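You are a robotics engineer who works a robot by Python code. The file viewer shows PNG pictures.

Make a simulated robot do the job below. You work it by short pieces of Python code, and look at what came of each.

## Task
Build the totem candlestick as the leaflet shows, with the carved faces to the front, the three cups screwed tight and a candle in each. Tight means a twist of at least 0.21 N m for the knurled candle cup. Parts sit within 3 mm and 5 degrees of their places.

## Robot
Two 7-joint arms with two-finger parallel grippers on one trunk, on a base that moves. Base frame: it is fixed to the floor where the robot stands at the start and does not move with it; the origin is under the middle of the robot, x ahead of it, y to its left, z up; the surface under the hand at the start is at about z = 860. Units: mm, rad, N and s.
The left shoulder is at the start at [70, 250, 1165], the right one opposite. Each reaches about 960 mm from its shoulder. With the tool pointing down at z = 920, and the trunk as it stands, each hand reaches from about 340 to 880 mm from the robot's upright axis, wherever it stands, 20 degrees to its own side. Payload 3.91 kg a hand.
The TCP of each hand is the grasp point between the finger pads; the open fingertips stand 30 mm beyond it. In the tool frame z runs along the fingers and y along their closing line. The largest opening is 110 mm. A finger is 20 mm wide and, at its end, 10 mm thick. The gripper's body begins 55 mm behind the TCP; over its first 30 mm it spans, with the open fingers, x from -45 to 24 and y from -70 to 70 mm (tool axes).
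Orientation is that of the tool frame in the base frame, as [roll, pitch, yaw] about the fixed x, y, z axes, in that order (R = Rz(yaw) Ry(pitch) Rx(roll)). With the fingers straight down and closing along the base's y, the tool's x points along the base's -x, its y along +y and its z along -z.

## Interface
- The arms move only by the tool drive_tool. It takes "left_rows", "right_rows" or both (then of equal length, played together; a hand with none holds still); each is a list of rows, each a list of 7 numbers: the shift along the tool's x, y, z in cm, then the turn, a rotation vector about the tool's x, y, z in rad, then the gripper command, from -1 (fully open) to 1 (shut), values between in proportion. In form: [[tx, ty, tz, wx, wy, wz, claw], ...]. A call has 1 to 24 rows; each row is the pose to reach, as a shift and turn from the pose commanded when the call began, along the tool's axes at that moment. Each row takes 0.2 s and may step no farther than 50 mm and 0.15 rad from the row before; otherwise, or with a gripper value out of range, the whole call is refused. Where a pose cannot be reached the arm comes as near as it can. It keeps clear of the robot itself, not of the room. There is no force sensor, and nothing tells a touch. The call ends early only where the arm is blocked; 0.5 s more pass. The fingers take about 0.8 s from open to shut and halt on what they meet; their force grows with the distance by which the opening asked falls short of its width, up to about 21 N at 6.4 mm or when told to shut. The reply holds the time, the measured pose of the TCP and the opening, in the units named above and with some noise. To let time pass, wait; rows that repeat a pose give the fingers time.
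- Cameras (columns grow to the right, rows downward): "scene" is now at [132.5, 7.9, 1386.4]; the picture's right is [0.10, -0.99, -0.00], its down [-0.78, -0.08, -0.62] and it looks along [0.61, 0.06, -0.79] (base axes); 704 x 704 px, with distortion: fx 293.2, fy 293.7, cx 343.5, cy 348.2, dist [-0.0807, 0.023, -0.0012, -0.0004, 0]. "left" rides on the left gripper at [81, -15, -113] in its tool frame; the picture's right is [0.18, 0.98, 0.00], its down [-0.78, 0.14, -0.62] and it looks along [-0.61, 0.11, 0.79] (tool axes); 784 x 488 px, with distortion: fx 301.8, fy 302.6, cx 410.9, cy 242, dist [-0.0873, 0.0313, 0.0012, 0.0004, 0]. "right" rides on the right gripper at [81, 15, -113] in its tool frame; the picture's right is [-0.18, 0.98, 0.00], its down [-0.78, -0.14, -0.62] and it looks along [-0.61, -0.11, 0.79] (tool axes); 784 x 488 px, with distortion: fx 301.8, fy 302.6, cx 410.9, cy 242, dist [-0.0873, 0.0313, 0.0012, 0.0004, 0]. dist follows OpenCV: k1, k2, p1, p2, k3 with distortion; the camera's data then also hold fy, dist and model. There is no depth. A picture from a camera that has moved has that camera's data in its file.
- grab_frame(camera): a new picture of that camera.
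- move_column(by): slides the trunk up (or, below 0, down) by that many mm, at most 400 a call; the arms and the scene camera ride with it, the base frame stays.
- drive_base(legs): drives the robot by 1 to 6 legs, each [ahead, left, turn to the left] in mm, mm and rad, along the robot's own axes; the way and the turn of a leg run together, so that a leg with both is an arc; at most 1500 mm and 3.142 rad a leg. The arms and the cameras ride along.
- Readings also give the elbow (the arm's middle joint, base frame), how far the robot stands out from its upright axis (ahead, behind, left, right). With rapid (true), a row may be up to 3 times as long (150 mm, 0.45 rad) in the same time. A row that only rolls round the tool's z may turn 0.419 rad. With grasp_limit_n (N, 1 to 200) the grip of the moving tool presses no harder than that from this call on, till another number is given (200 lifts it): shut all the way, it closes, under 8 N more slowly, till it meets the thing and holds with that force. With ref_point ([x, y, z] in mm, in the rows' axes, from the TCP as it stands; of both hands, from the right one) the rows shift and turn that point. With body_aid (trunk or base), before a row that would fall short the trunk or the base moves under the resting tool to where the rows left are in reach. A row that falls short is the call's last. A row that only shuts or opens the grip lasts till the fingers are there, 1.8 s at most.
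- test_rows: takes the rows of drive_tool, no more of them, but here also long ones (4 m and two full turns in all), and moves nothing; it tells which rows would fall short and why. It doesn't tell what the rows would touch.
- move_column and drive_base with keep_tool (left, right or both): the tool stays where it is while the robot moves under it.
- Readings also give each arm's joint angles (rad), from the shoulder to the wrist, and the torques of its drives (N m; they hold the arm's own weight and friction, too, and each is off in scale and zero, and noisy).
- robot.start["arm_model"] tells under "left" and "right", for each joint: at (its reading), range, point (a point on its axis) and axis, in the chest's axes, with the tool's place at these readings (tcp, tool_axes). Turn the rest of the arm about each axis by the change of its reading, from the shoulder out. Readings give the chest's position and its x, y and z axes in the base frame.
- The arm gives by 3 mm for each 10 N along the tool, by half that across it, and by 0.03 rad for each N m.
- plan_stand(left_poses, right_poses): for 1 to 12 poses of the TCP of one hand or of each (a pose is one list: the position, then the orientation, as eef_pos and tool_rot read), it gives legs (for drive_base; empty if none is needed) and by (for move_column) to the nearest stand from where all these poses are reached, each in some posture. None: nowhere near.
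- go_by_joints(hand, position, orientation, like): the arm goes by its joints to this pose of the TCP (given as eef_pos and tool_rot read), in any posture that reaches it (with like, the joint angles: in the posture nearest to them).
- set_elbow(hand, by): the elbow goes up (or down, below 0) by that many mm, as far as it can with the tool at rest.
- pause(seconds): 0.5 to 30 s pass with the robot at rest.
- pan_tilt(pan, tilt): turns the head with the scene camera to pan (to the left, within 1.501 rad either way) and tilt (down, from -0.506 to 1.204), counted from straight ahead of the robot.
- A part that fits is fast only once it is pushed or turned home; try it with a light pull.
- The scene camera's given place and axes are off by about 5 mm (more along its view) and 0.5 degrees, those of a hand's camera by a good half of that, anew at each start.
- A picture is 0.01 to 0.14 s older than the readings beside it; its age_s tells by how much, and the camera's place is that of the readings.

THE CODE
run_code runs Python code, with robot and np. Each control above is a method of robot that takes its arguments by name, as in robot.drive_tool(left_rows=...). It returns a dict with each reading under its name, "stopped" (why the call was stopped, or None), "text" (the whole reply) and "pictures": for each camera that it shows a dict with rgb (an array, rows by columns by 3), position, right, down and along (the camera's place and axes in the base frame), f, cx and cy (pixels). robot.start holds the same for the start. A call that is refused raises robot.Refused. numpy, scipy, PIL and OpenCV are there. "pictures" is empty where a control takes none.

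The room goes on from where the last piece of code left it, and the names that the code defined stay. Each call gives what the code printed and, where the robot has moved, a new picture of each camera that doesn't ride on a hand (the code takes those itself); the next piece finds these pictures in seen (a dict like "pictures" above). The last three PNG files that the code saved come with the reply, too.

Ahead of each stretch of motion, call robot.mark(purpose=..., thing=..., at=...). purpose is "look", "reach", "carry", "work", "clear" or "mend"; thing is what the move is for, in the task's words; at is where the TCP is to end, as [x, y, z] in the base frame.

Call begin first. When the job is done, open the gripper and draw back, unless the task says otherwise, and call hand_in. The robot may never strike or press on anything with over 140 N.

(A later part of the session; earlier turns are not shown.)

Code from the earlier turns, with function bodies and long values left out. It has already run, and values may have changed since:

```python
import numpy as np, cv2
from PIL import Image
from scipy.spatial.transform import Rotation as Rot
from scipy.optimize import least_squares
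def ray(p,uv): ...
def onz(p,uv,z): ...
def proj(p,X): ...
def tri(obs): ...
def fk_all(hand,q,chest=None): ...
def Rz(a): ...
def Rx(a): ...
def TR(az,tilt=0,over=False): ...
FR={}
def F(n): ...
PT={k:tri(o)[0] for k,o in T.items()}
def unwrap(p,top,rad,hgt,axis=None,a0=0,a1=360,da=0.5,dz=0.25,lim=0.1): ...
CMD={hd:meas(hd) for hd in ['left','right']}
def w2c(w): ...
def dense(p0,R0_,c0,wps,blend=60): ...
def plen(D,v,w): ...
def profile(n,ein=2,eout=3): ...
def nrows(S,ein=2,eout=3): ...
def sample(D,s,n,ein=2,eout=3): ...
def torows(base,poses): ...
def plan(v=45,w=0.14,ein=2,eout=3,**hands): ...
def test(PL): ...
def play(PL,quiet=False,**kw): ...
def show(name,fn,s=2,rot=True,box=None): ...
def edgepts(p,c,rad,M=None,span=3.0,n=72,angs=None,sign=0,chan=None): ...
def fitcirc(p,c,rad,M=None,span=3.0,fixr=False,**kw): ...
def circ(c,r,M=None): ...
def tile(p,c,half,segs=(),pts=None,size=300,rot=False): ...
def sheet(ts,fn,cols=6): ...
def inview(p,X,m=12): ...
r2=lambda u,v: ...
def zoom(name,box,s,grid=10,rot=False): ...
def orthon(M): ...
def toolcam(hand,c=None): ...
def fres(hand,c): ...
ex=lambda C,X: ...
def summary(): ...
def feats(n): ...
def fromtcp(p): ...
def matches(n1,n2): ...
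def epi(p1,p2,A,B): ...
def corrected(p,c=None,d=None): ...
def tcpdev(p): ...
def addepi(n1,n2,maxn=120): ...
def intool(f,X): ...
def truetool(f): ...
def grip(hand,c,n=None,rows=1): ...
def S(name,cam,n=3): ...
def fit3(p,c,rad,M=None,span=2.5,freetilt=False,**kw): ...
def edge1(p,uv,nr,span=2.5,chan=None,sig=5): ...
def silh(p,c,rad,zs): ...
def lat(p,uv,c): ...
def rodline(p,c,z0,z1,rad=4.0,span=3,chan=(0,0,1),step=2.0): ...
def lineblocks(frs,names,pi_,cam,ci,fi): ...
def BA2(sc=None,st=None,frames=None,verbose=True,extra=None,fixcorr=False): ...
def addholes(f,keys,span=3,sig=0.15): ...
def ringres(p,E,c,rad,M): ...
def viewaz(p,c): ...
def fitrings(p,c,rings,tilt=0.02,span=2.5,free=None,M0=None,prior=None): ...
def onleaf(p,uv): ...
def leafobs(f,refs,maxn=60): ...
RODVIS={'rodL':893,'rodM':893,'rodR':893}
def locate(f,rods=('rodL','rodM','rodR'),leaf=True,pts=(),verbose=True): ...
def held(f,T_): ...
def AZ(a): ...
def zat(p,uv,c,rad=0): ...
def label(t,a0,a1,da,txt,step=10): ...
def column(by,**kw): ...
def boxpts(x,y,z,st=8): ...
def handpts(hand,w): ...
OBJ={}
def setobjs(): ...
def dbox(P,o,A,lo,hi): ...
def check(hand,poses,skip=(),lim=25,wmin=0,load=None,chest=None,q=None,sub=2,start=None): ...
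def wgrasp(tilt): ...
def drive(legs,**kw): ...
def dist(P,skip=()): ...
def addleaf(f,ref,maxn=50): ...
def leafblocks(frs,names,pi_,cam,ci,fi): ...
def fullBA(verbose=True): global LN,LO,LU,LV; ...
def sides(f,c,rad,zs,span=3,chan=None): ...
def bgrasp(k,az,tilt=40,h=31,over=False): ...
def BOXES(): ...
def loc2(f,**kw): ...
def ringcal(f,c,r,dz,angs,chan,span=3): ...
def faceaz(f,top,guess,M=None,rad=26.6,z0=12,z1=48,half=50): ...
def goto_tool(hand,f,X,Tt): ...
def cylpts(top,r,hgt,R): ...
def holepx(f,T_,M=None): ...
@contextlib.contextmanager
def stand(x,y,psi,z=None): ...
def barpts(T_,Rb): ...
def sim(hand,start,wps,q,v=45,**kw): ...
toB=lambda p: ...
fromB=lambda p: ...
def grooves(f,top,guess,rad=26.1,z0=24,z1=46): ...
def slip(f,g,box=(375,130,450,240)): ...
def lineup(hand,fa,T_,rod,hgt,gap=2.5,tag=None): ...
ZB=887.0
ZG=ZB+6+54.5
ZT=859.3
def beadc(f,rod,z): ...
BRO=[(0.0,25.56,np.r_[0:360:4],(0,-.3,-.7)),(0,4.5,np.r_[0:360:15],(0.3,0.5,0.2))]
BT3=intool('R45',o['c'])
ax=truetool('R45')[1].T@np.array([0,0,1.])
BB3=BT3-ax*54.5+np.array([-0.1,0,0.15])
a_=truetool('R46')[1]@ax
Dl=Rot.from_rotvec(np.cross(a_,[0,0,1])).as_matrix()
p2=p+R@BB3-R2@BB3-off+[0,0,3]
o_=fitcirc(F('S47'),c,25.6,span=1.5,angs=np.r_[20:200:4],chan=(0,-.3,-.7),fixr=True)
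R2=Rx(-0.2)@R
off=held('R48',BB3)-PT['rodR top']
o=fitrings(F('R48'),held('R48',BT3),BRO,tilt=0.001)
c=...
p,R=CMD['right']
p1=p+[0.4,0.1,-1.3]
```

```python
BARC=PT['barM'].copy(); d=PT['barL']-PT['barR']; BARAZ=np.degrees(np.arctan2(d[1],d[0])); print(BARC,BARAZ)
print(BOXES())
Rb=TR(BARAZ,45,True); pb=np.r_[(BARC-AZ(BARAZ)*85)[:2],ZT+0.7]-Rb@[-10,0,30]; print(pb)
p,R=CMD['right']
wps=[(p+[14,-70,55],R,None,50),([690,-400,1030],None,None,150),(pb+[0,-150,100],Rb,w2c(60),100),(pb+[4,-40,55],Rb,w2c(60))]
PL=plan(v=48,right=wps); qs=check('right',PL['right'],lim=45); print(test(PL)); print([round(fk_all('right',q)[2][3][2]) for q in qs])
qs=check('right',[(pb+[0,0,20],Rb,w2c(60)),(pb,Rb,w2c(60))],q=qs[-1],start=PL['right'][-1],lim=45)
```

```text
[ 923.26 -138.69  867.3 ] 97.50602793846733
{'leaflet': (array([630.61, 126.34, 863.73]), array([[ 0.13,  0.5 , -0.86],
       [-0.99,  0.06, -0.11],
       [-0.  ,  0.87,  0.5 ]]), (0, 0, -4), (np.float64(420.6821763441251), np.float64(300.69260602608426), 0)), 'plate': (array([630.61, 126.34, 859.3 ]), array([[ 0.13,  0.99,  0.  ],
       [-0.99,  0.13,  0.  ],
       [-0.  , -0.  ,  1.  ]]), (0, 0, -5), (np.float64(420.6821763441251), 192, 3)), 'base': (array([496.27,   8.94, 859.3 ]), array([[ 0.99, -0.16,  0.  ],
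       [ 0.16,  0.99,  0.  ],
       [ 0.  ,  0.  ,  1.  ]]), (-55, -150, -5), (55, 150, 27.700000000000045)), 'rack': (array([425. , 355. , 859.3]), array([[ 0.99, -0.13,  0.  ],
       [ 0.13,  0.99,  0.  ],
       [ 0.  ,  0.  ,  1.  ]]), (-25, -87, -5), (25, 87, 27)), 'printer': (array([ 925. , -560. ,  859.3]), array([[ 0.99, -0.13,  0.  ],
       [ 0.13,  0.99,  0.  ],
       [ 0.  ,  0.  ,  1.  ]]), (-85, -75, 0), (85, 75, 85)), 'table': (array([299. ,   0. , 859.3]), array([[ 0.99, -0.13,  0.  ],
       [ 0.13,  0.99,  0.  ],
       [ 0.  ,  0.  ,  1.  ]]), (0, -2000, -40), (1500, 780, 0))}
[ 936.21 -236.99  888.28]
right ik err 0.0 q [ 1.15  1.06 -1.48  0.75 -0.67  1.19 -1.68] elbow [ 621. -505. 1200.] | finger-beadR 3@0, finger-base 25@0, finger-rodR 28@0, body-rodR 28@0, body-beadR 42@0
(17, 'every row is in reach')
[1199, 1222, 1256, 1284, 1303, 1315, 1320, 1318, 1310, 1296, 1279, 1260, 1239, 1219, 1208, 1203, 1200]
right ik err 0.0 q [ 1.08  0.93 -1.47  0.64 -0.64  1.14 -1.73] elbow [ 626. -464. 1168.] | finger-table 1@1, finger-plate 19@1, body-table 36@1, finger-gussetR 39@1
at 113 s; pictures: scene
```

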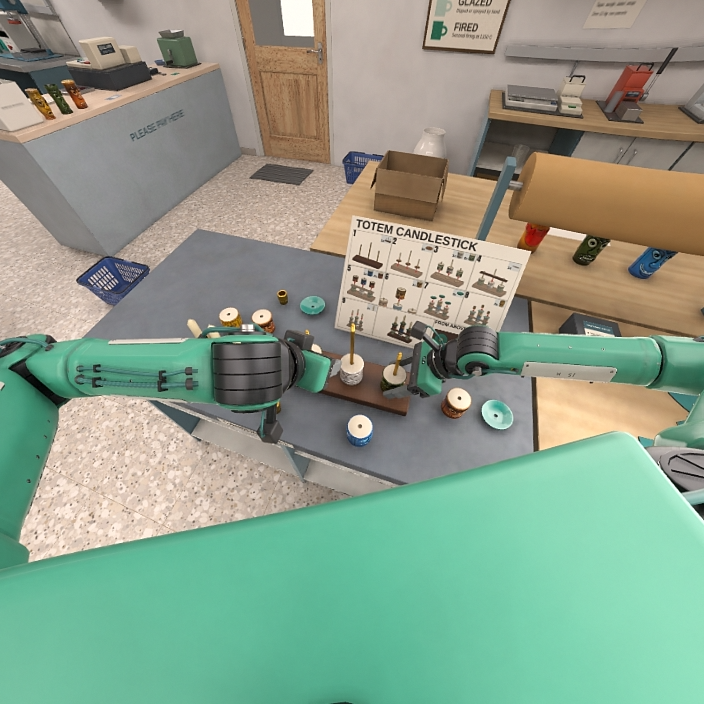

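```python
p=F('S50')
for uv in [(476,243),(535,250),(585,263),(640,275),(565,335),(615,335)]: print(uv,onz(p,uv,ZT).round())
for uv in [(512,190),(520,215),(600,228),(700,250)]:
    print(uv,[onz(p,uv,z).round().tolist() for z in (950,1000,1050,1100)])
print([k for k in FR])
show('S50','a.png',s=4,rot=False,box=(400,130,704,400))
```

```text
(476, 243) [1240. -164.  859.]
(535, 250) [1306. -377.  859.]
(585, 263) [1316. -556.  859.]
(640, 275) [1340. -744.  859.]
(565, 335) [ 911. -494.  859.]
(615, 335) [ 982. -637.  859.]
(512, 190) [[1538.0, -226.0, 950.0], [1416.0, -218.0, 1000.0], [1293.0, -210.0, 1050.0], [1171.0, -202.0, 1100.0]]
(520, 215) [[1349.0, -276.0, 950.0], [1243.0, -263.0, 1000.0], [1138.0, -251.0, 1050.0], [1032.0, -238.0, 1100.0]]
(600, 228) [[1408.0, -554.0, 950.0], [1297.0, -517.0, 1000.0], [1186.0, -480.0, 1050.0], [1075.0, -442.0, 1100.0]]
(700, 250) [[1420.0, -863.0, 950.0], [1308.0, -798.0, 1000.0], [1196.0, -733.0, 1050.0], [1084.0, -668.0, 1100.0]]
['S0', 'L0', 'R0', 'R1', 'S1', 'R2', 'S2', 'R3', 'S3', 'R4', 'R5', 'R6', 'S6', 'L6', 'R7', 'R8', 'R9', 'R10', 'R11', 'R12', 'R13', 'R14', 'R15', 'R16', 'S16', 'L16', 'R17', 'L17', 'S17', 'L18', 'L19', 'L20', 'L21', 'R21', 'S21', 'L22', 'R22', 'L23', 'L24', 'L25', 'R26', 'L26', 'R27', 'R28', 'R29', 'L29', 'S29', 'R30', 'L30', 'R31', 'R32', 'R33', 'S34', 'R34', 'S35', 'R35', 'L35', 'L36', 'R36', 'L37', 'L38', 'L39', 'S39', 'L40', 'L41', 'L42', 'L43', 'R43', 'R44', 'R45', 'R46', 'L46', 'S46', 'R47', 'S47', 'R48', 'R49', 'L49', 'R50', 'L50', 'S50']
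at 113 s; pictures: a.png
```

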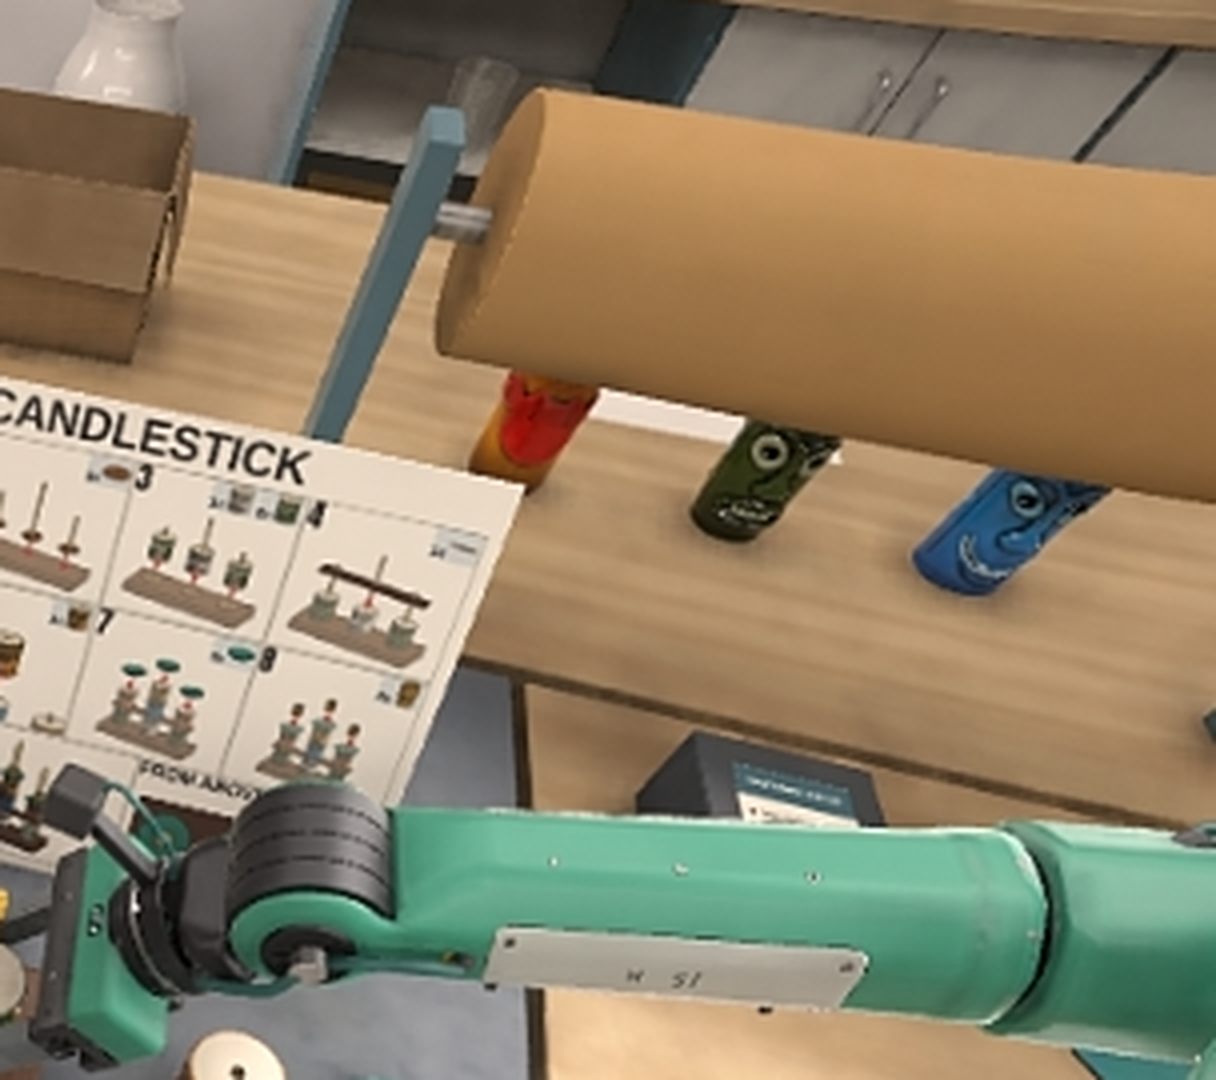

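```python
robot.mark(purpose='reach',thing='crossbar',at=list(map(float,pb)))
play(PL)
S('R51','right'); S('S51','scene'); S('L51','left')
show('R51','a.png',rot=False)
p=F('R51'); print([proj(p,PT[k]).round(1) for k in('barL','barM','barR')])
```

```text
t 116.7 right [ 943.7 -278.1  947.1] err [ 3.49 -1.11  3.82] [-0.3  -0.11  0.12] w 60.5 q [1.147, 1.072, -1.454, 0.764, -0.691, 1.199, -1.669] elb [615.7, -507.8, 1203.2] chest [52.9, -200.6, 1285.3]
["right joints allow a turn about the tool's z of: [4.887, -1.396]"]
[array([386.9, -23.4]), array([400. ,  76.4]), array([415.5, 195.3])]
at 117 s; pictures: scene, a.png
```

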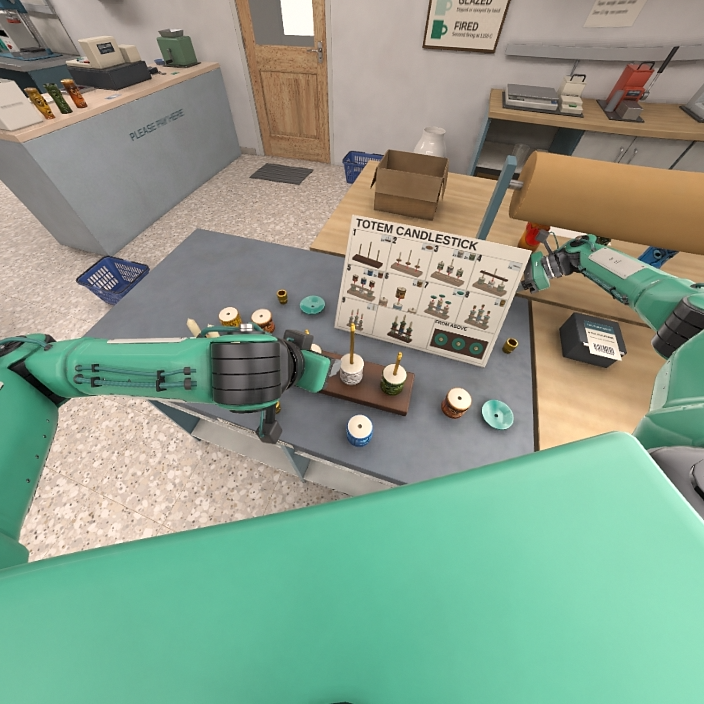

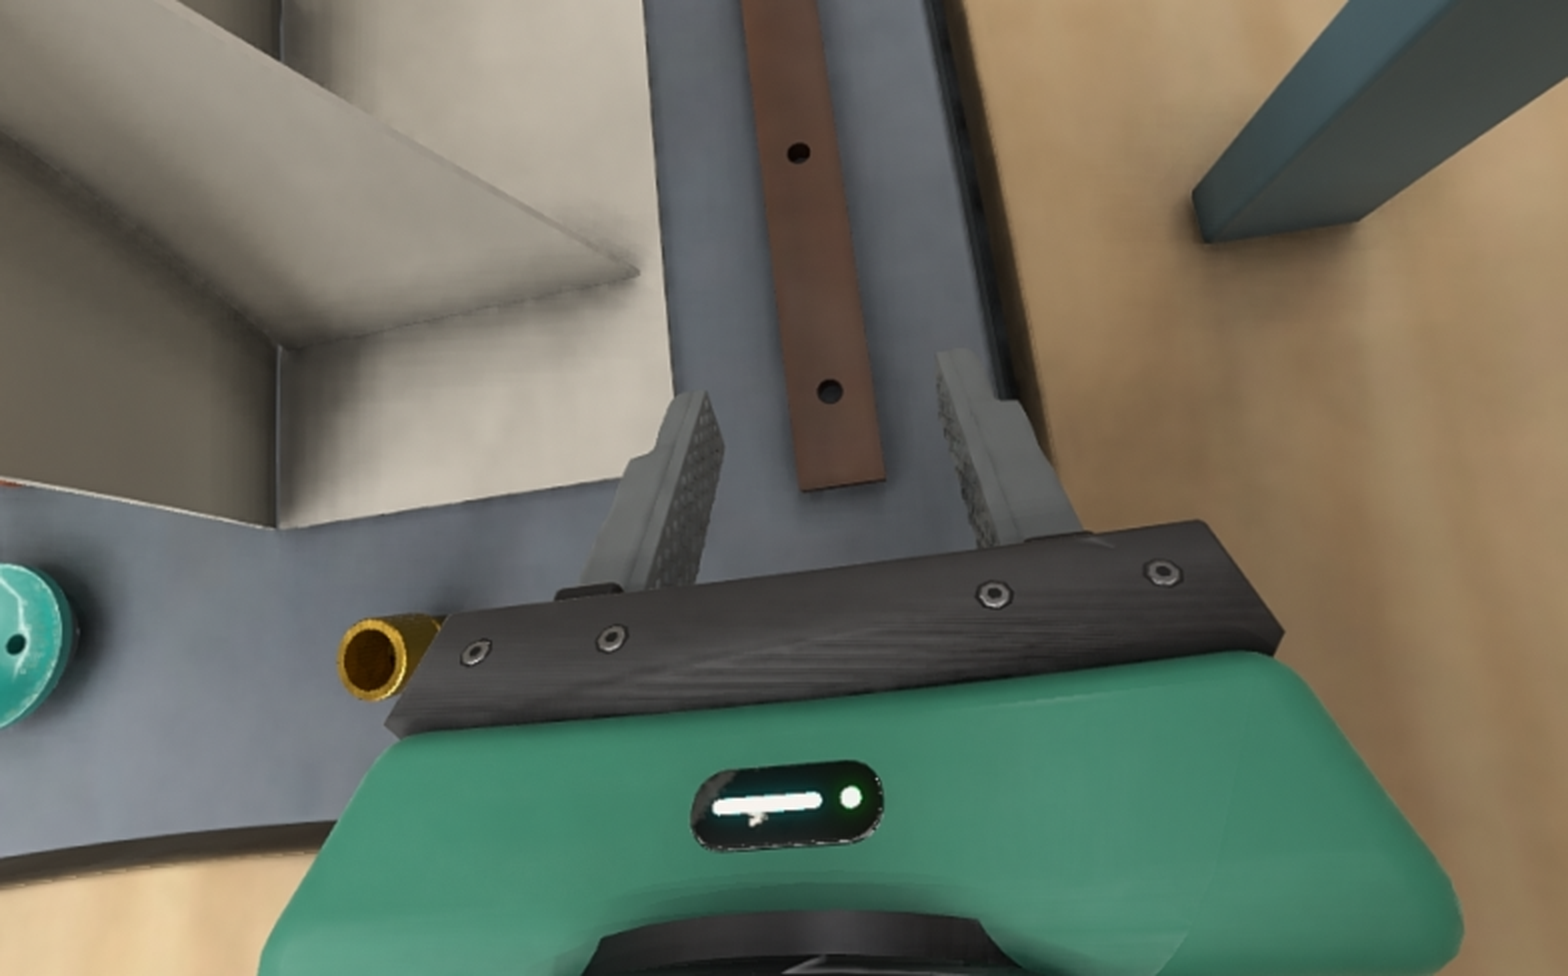

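```python
p=F('R51')
for uv in [(596,100),(603,120),(680,108)]: print(uv,onz(p,uv,ZT).round())
foot=onz(p,(603,120),ZT)
s=F('S51')
for z in (859,1000,1100,1150,1200,1250): print(z,proj(s,np.r_[foot[:2],z]).round(),proj(s,np.r_[foot[:2]+[20,0],z]).round())
for k in ('barM','barR'):
    o=fitcirc(p,PT[k],4.45,span=3,n=36,chan=(0.3,0.5,0.2)); print(k,{a:b for a,b in o.items() if a in('c','r','uv','n','rms')},onz(p,o['uv'],867.3))
show('S51','a.png',s=4,rot=False,box=(400,130,704,400))
```

```text
(596, 100) [1076. -162.  859.]
(603, 120) [1080. -179.  859.]
(680, 108) [1137. -171.  859.]
859 [472. 268.] [473. 265.]
1000 [487. 232.] [488. 229.]
1100 [501. 201.] [501. 198.]
1150 [508. 183.] [509. 180.]
1200 [516. 163.] [517. 160.]
1250 [526. 141.] [526. 139.]
barM {'c': array([ 922.34, -138.33,  867.3 ]), 'r': np.float64(4.669951085773191), 'uv': array([398.88,  76.12]), 'rms': 0.07255512970152204, 'n': 36} [ 922.34 -138.33  867.3 ]
barR {'c': array([ 935.63, -238.08,  867.3 ]), 'r': np.float64(4.786998335700429), 'uv': array([414.54, 195.39]), 'rms': 0.08382098200885951, 'n': 36} [ 935.63 -238.08  867.3 ]
at 117 s; pictures: a.png
```

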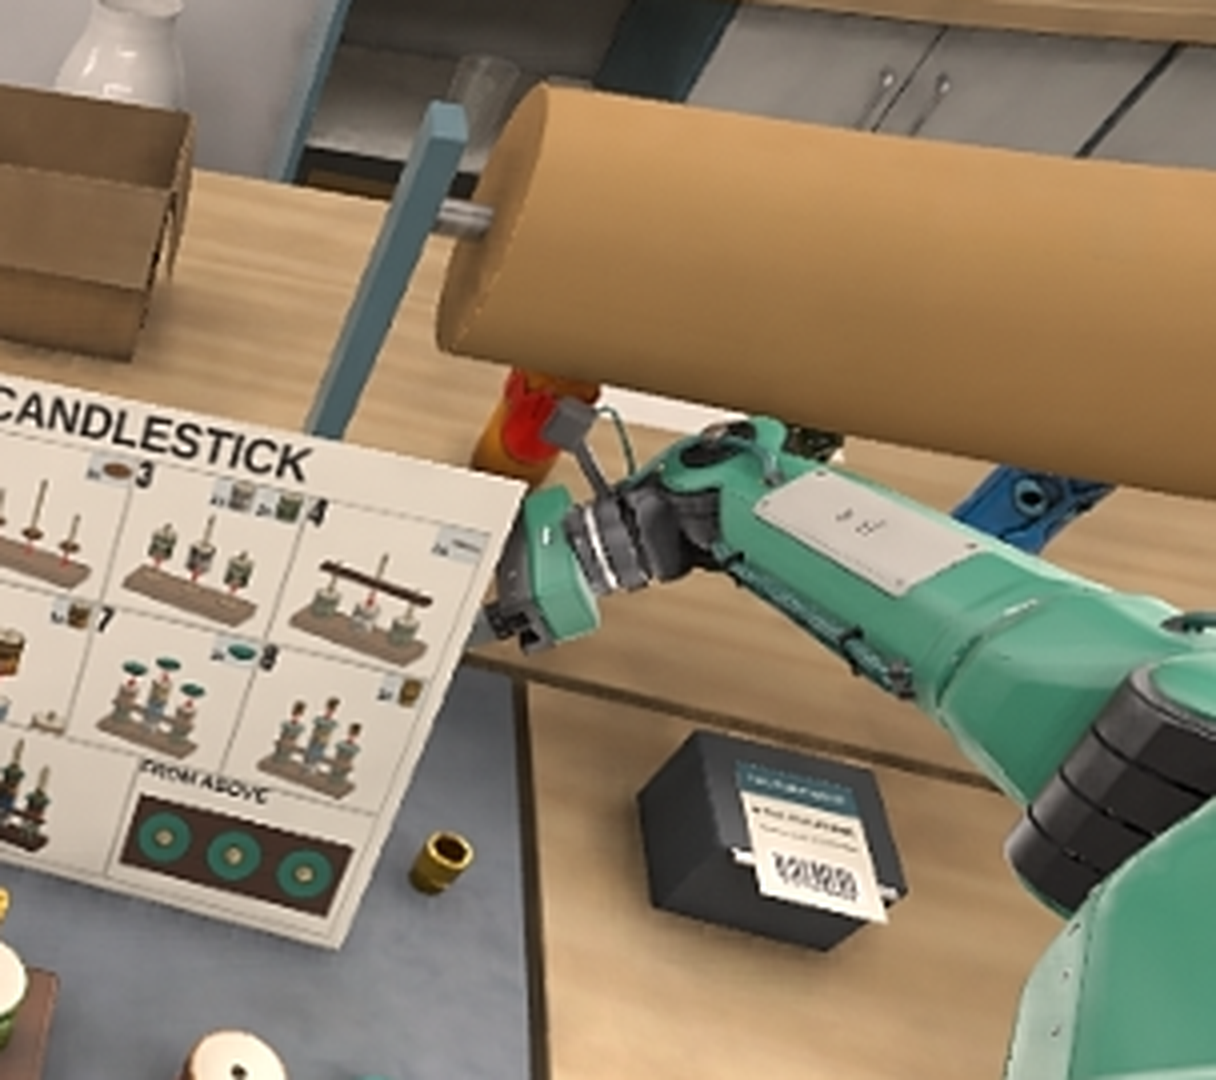

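```python
p=F('R51'); s=F('S51')
# the post's near right edge in the scene picture
E=[(400+465/4,130+143/4),(400+333/4,130+440/4)]
for z in (859,850,840,830,820,800):
    ft=onz(p,(603,120),z); print(z,ft.round(),[lat(s,np.array([e]),ft).round(1).item() for e in E])
for k in ['S0','S1','S3','S6','S16','S17','S21','S29']:
    print(k,np.round(FR[k]['position']),np.round(FR[k]['along'],2))
show('S0','a.png',s=2,rot=False); show('S17','b.png',s=2,rot=False)
```

```text
859 [1080. -179.  859.] [-2.5, 1.9]
850 [1085. -174.  850.] [-7.4, -3.0]
840 [1090. -169.  840.] [-12.9, -8.5]
830 [1095. -164.  830.] [-18.4, -14.0]
820 [1101. -158.  820.] [-23.9, -19.4]
800 [1111. -148.  800.] [-34.9, -30.4]
S0 [ 132.    8. 1386.] [ 0.61  0.06 -0.79]
S1 [ 132.    7. 1389.] [ 0.61  0.06 -0.79]
S3 [ 132.    7. 1392.] [ 0.61  0.06 -0.79]
S6 [ 132.    8. 1389.] [ 0.61  0.06 -0.79]
S16 [ 133.    9. 1507.] [ 0.61  0.06 -0.79]
S17 [ 131.  -26. 1507.] [ 0.61 -0.11 -0.79]
S21 [ 129.  -26. 1503.] [ 0.61 -0.1  -0.79]
S29 [ 129.  -24. 1502.] [ 0.61 -0.11 -0.79]
at 117 s; pictures: a.png, b.png
```

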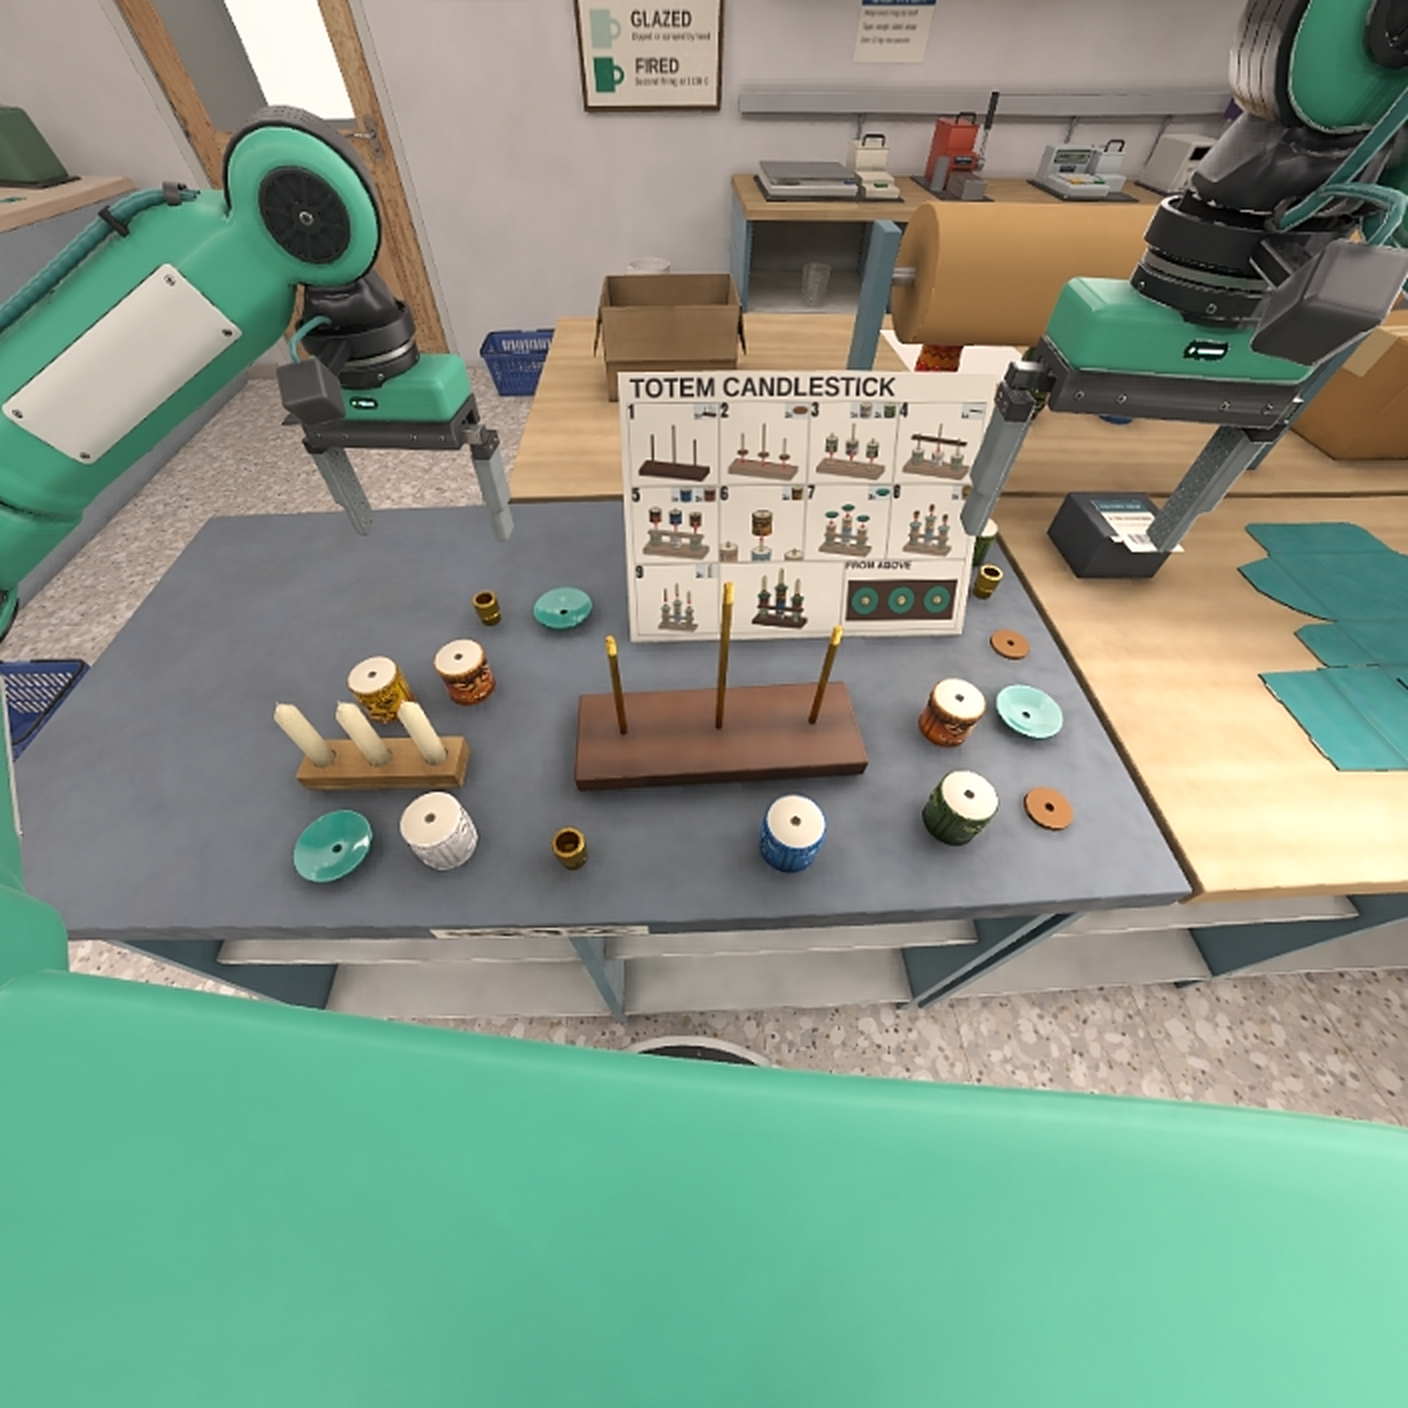

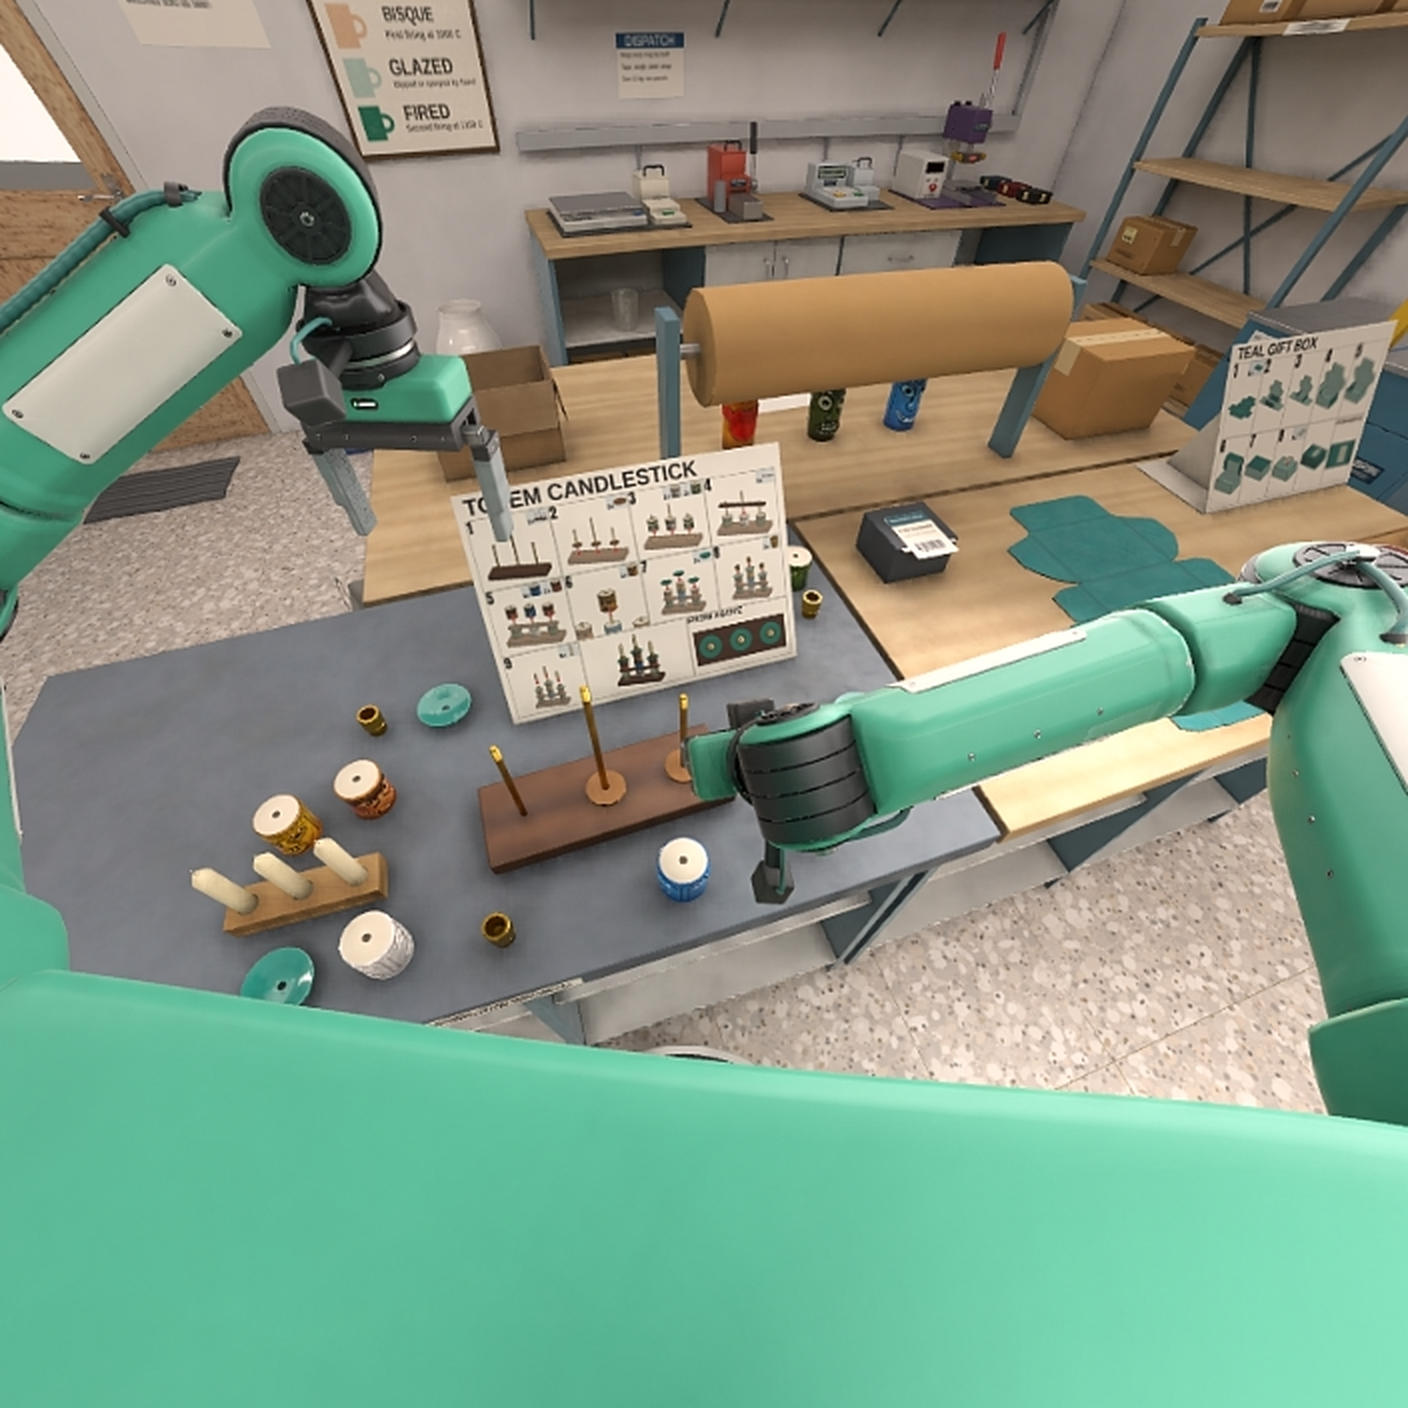

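```python
sil={'S0':[(935,203),(1100,205),(935,344),(1020,346)],'S17':[(705,288),(1040,263),(715,405),(1040,366)],'S51':[(2*(400+545/4),2*(130+85/4)),(2*(400+1210/4),2*(130+170/4)),(2*(400+450/4),2*(130+355/4)),(2*(400+1210/4),2*(130+497/4))]}
def fr_(x):
    a=AZ(x[3]); c=np.array([x[0],-200,x[1]]); out=[]
    for k,L in sil.items():
        q=F(k)
        for u in L:
            d=ray(q,np.array(u)/2-0.25)[0]; n=np.cross(d,a); n/=np.linalg.norm(n); out.append(abs((c-q['position'])@n)-x[2])
    return np.array(out)
s_=least_squares(fr_,[1110,1140,85,97.5]); print(s_.x,s_.fun.round(1))
ROLL=(np.array([s_.x[0],-200,s_.x[1]]),AZ(s_.x[3]),s_.x[2])
_dist1=dist
def dist(P,skip=()):
    out=_dist1(P,skip); D=P-ROLL[0]; out['roll']=np.linalg.norm(D-np.outer(D@ROLL[1],ROLL[1]),axis=1)-ROLL[2]
    out['post']=dbox(P,np.array([1080,-179,ZT]),Rz(7.5),(0,0,0),(60,20,350)); return out
p,R=CMD['right']
qs=check('right',[(p,R,w2c(60))],lim=80)
# bar pose in this frame
f='R51'; pR=onz(F(f),(414.54,195.39),867.3); pM=onz(F(f),(398.88,76.12),867.3); a=(pM-pR); print(np.linalg.norm(a),np.degrees(np.arctan2(a[1],a[0])))
t,Rt=truetool(f); print('true tool',t,t-p,np.degrees(Rot.from_matrix(Rt@R.T).as_rotvec()))
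```

```text
[1110.2  1137.48   83.69   97.28] [-0.9  0.8 -0.2  0.1 -0.2 -1.5  0.1  1.6 -0.   1.8  0.9 -2.4]
right ik err 0.0 q [ 1.14  1.06 -1.45  0.75 -0.68  1.2  -1.68] elbow [ 620. -505. 1197.] | cam-roll 55@0, finger-table 56@0, finger-plate 57@0, fore-roll 59@0, wrist-roll 59@0, body-roll 61@0, finger-gussetR 76@0
100.63051611136476 97.58635174017233
true tool [ 943.5  -278.19  947.15] [ 3.29 -1.2   3.86] [-0.29 -0.1   0.12]
at 117 s; pictures: none, as the robot has not moved
```

```python
a=AZ(BARAZ); THR=np.array([-10,0,30])+Rb.T@(-15*a+[0,0,7.3]); print(THR)
pR=onz(F('R51'),(414.54,195.39),868.3)
pg=goto_tool('right','R51',pR,THR); print(pg,pb)
PL=plan(v=22,ein=1,eout=2,right=[(pg+[0,0,10],Rb,w2c(48))]); check('right',PL['right'],lim=45)
play(PL)
S('R52','right'); show('R52','a.png',rot=False)
p=F('R52'); HU={}
for k in ('barM','barR'):
    o=fitcirc(p,PT[k],4.45,span=4,n=36,chan=(0.3,0.5,0.2)); HU[k]=o['uv']; print(k,{a:b for a,b in o.items() if a in('c','r','uv','n','rms')})
for z in (867.3,868.3):
    X=[onz(p,HU[k],z) for k in ('barR','barM')]; d=X[1]-X[0]; print(z,np.linalg.norm(d),np.degrees(np.arctan2(d[1],d[0])),intool('R52',X[0]))
print(tri([(F('R51'),(414.54,195.39)),(p,HU['barR'])]),tri([(F('R51'),(398.88,76.12)),(p,HU['barM'])]))
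```

```text
[-15.44  -0.    14.23]
[ 932.27 -235.88  885.64] [ 936.21 -236.99  888.28]
right ik err 0.0 q [ 1.08  0.96 -1.45  0.7  -0.67  1.13 -1.7 ] elbow [ 624. -475. 1172.] | finger-table 8@4, finger-plate 26@4, finger-gussetR 42@4, body-table 43@4
t 118.9 right [ 934.5 -237.5  898.8] err [ 2.23 -1.62  3.16] [-0.21  0.12  0.04] w 48.1 q [1.082, 0.977, -1.44, 0.716, -0.679, 1.133, -1.689] elb [621.1, -478.9, 1172.9] chest [52.7, -200.6, 1285.3]
["right joints allow a turn about the tool's z of: [4.887, -1.396]"]
barM {'c': array([ 922.1 , -138.34,  867.3 ]), 'r': np.float64(4.746774503579285), 'uv': array([399.45,  83.96]), 'rms': 0.0756386165266039, 'n': 36}
barR {'c': array([ 935.23, -237.96,  867.3 ]), 'r': np.float64(4.858412194939872), 'uv': array([420.11, 242.31]), 'rms': 0.08583959001388726, 'n': 36}
867.3 100.47597020100024 97.5090052445422 [-22.49   0.84  21.91]
868.3 99.88383209233103 97.50900524454217 [-21.88   0.92  21.11]
(array([ 935.33, -237.83,  866.35]), [array([-0.3,  0. ]), array([ 0.3, -0. ])]) (array([ 922.53, -139.59,  869.05]), [array([-0.1, -0. ]), array([0.2, 0. ])])
at 119 s; pictures: scene, a.png
```

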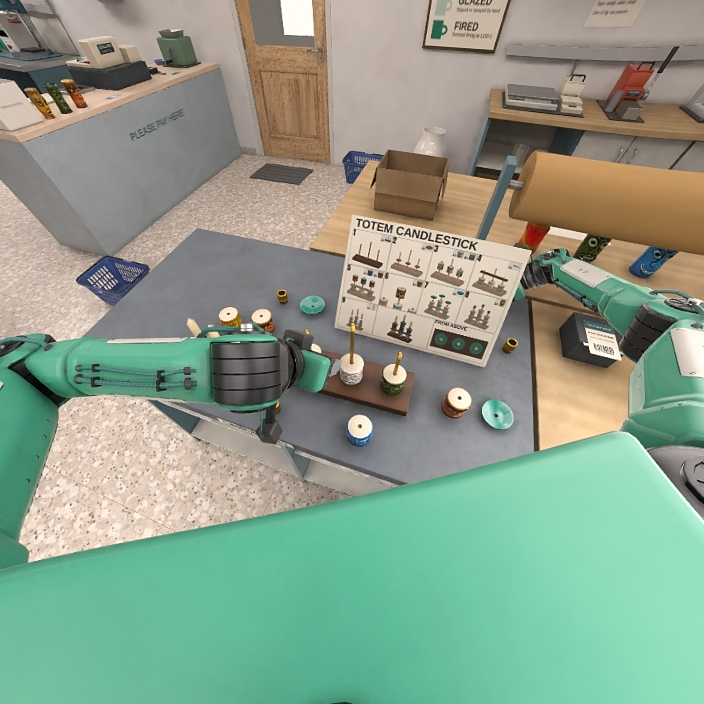

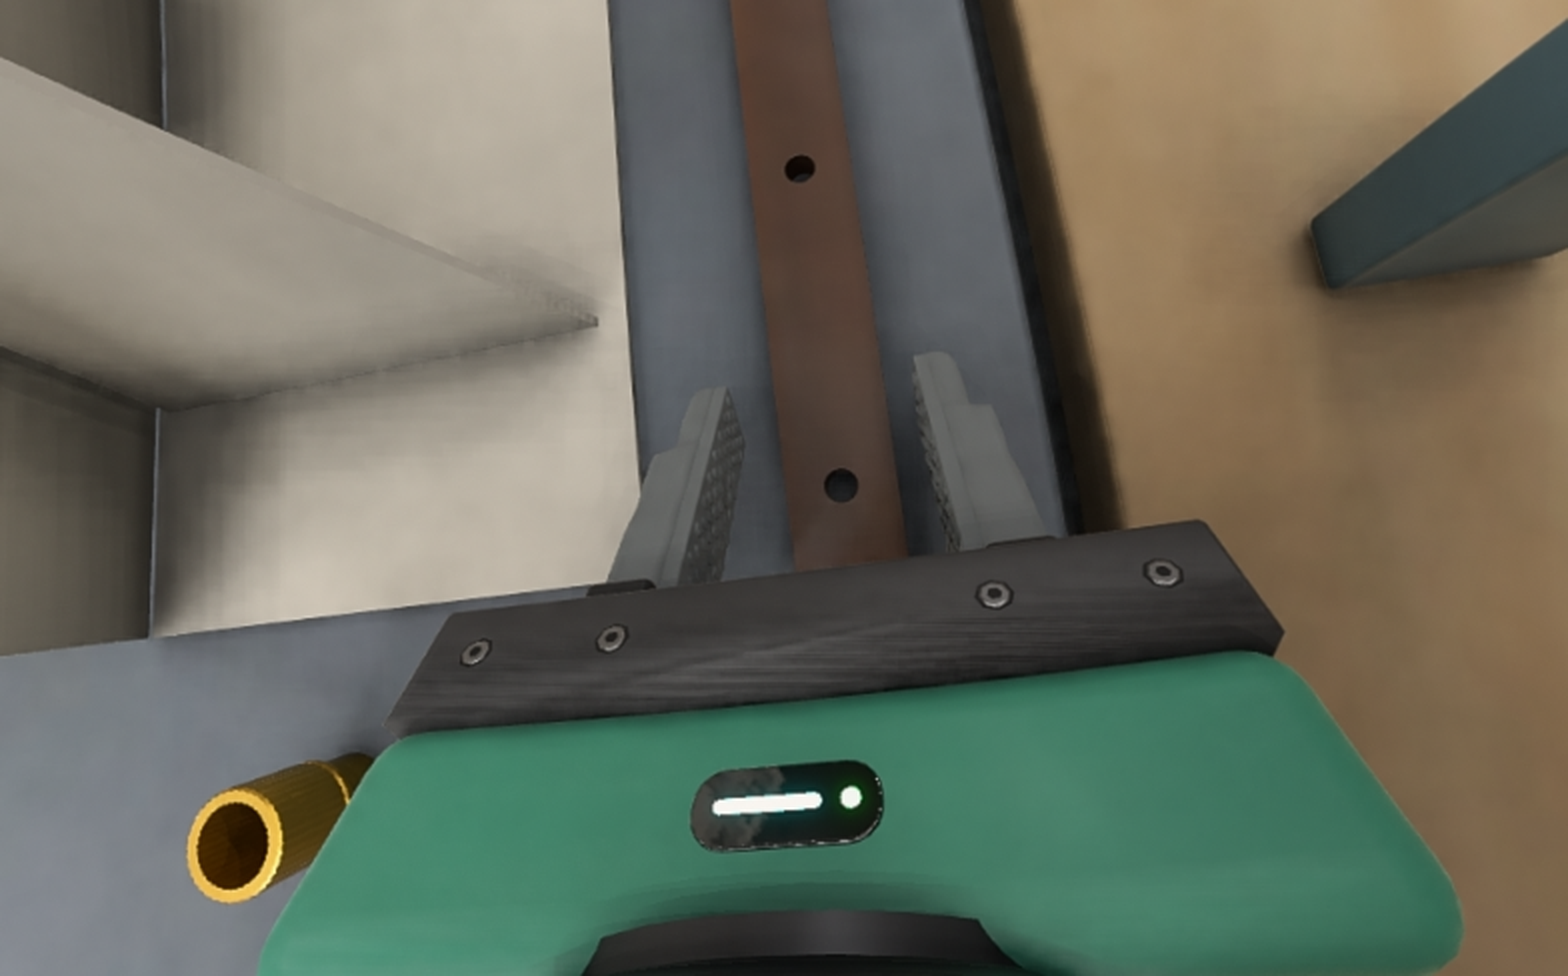

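```python
p=F('R52'); X=onz(p,HU['barM'],868.1); box=(385,70,415,100); s=24
im=zoom('R52',box,s,grid=0); im=np.clip(255*(im/255.)**0.55,0,255).astype(np.uint8)
for dz,col in((0,(255,0,0)),(-6,(0,255,0)),(-8,(255,255,0)),(-10,(0,255,255))):
    A=np.linspace(0,2*np.pi,60); U=proj(p,X+np.c_[4.75*np.cos(A),4.75*np.sin(A),np.full(60,dz)])
    for u in U: cv2.circle(im,(int((u[0]-box[0]+.5)*s),int((u[1]-box[1]+.5)*s)),2,col,-1)
Image.fromarray(im).save('a.png')
```

```text
at 119 s; pictures: a.png
```

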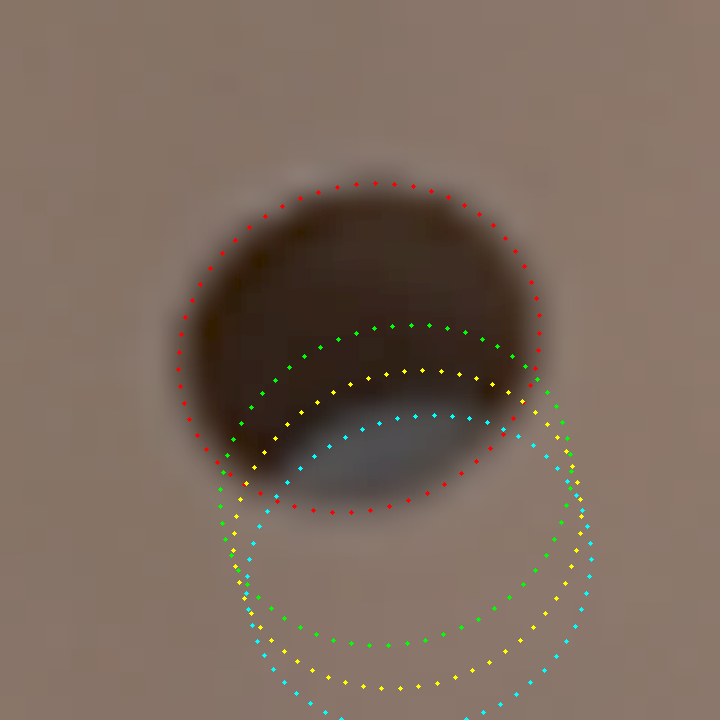

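```python
THR=np.array([-10,0,30])+Rb.T@(-15*a+[0,0,8.8]); pR=onz(F('R52'),HU['barR'],868.4)
pg=goto_tool('right','R52',pR,THR); print(pg,pg-CMD['right'][0])
PL=plan(v=7,ein=1,eout=1,right=[(pg,Rb,w2c(42))]); play(PL)
grip('right',1.0,200)
S('R53','right'); show('R53','a.png',rot=False)
def barholes(f,z=None,X0=None):
    p=F(f); out={}
    for k in ('barM','barR'):
        o=fitcirc(p,PT[k] if X0 is None else X0[k],4.8,span=4,n=36,chan=(0.3,0.5,0.2)); out[k]=o['uv']; print(k,o['uv'],round(o['r'],2),o['n'],round(o['rms'],2),end=' | ')
    print(); return out
HU3=barholes('R53'); p=F('R53')
for z in (868.4,869.3):
    X=[onz(p,HU3[k],z) for k in ('barR','barM')]; d=X[1]-X[0]; print(z,np.linalg.norm(d),np.degrees(np.arctan2(d[1],d[0])),intool('R53',X[0]),intool('R53',X[1]))
print(THR)
```

```text
[ 933.16 -235.46  884.83] [  0.88   0.42 -10.81]
t 120.0 right [ 935.9 -238.7  888.8] err [ 2.74 -3.24  3.97] [ 0.12 -0.17 -0.  ] w 41.7 q [1.063, 0.958, -1.429, 0.679, -0.668, 1.136, -1.721] elb [621.1, -471.7, 1167.8] chest [52.6, -200.6, 1285.3]
["right joints allow a turn about the tool's z of: [4.887, -1.222]"]
t 120.7 right [ 937.  -236.9  889.1] err [ 3.84 -1.44  4.27] [ 0.15 -0.    0.16] w 31.0 q [1.065, 0.953, -1.429, 0.672, -0.668, 1.141, -1.721] elb [625.3, -470.9, 1167.1] chest [52.8, -200.6, 1285.3]
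["right joints allow a turn about the tool's z of: [4.887, -1.222]"]
barM [395.11  72.9 ] 4.79 36 0.11 | barR [416.4  239.45] 4.91 36 0.09 | 
868.4 100.57325434171128 97.61672184370154 [-14.56  -0.07  14.56] [56.36  0.01 85.87]
869.3 100.00322891463361 97.61672184370151 [-14.01   0.01  13.84] [56.51  0.09 84.74]
[-14.38  -0.    13.17]
at 121 s; pictures: scene, a.png
```

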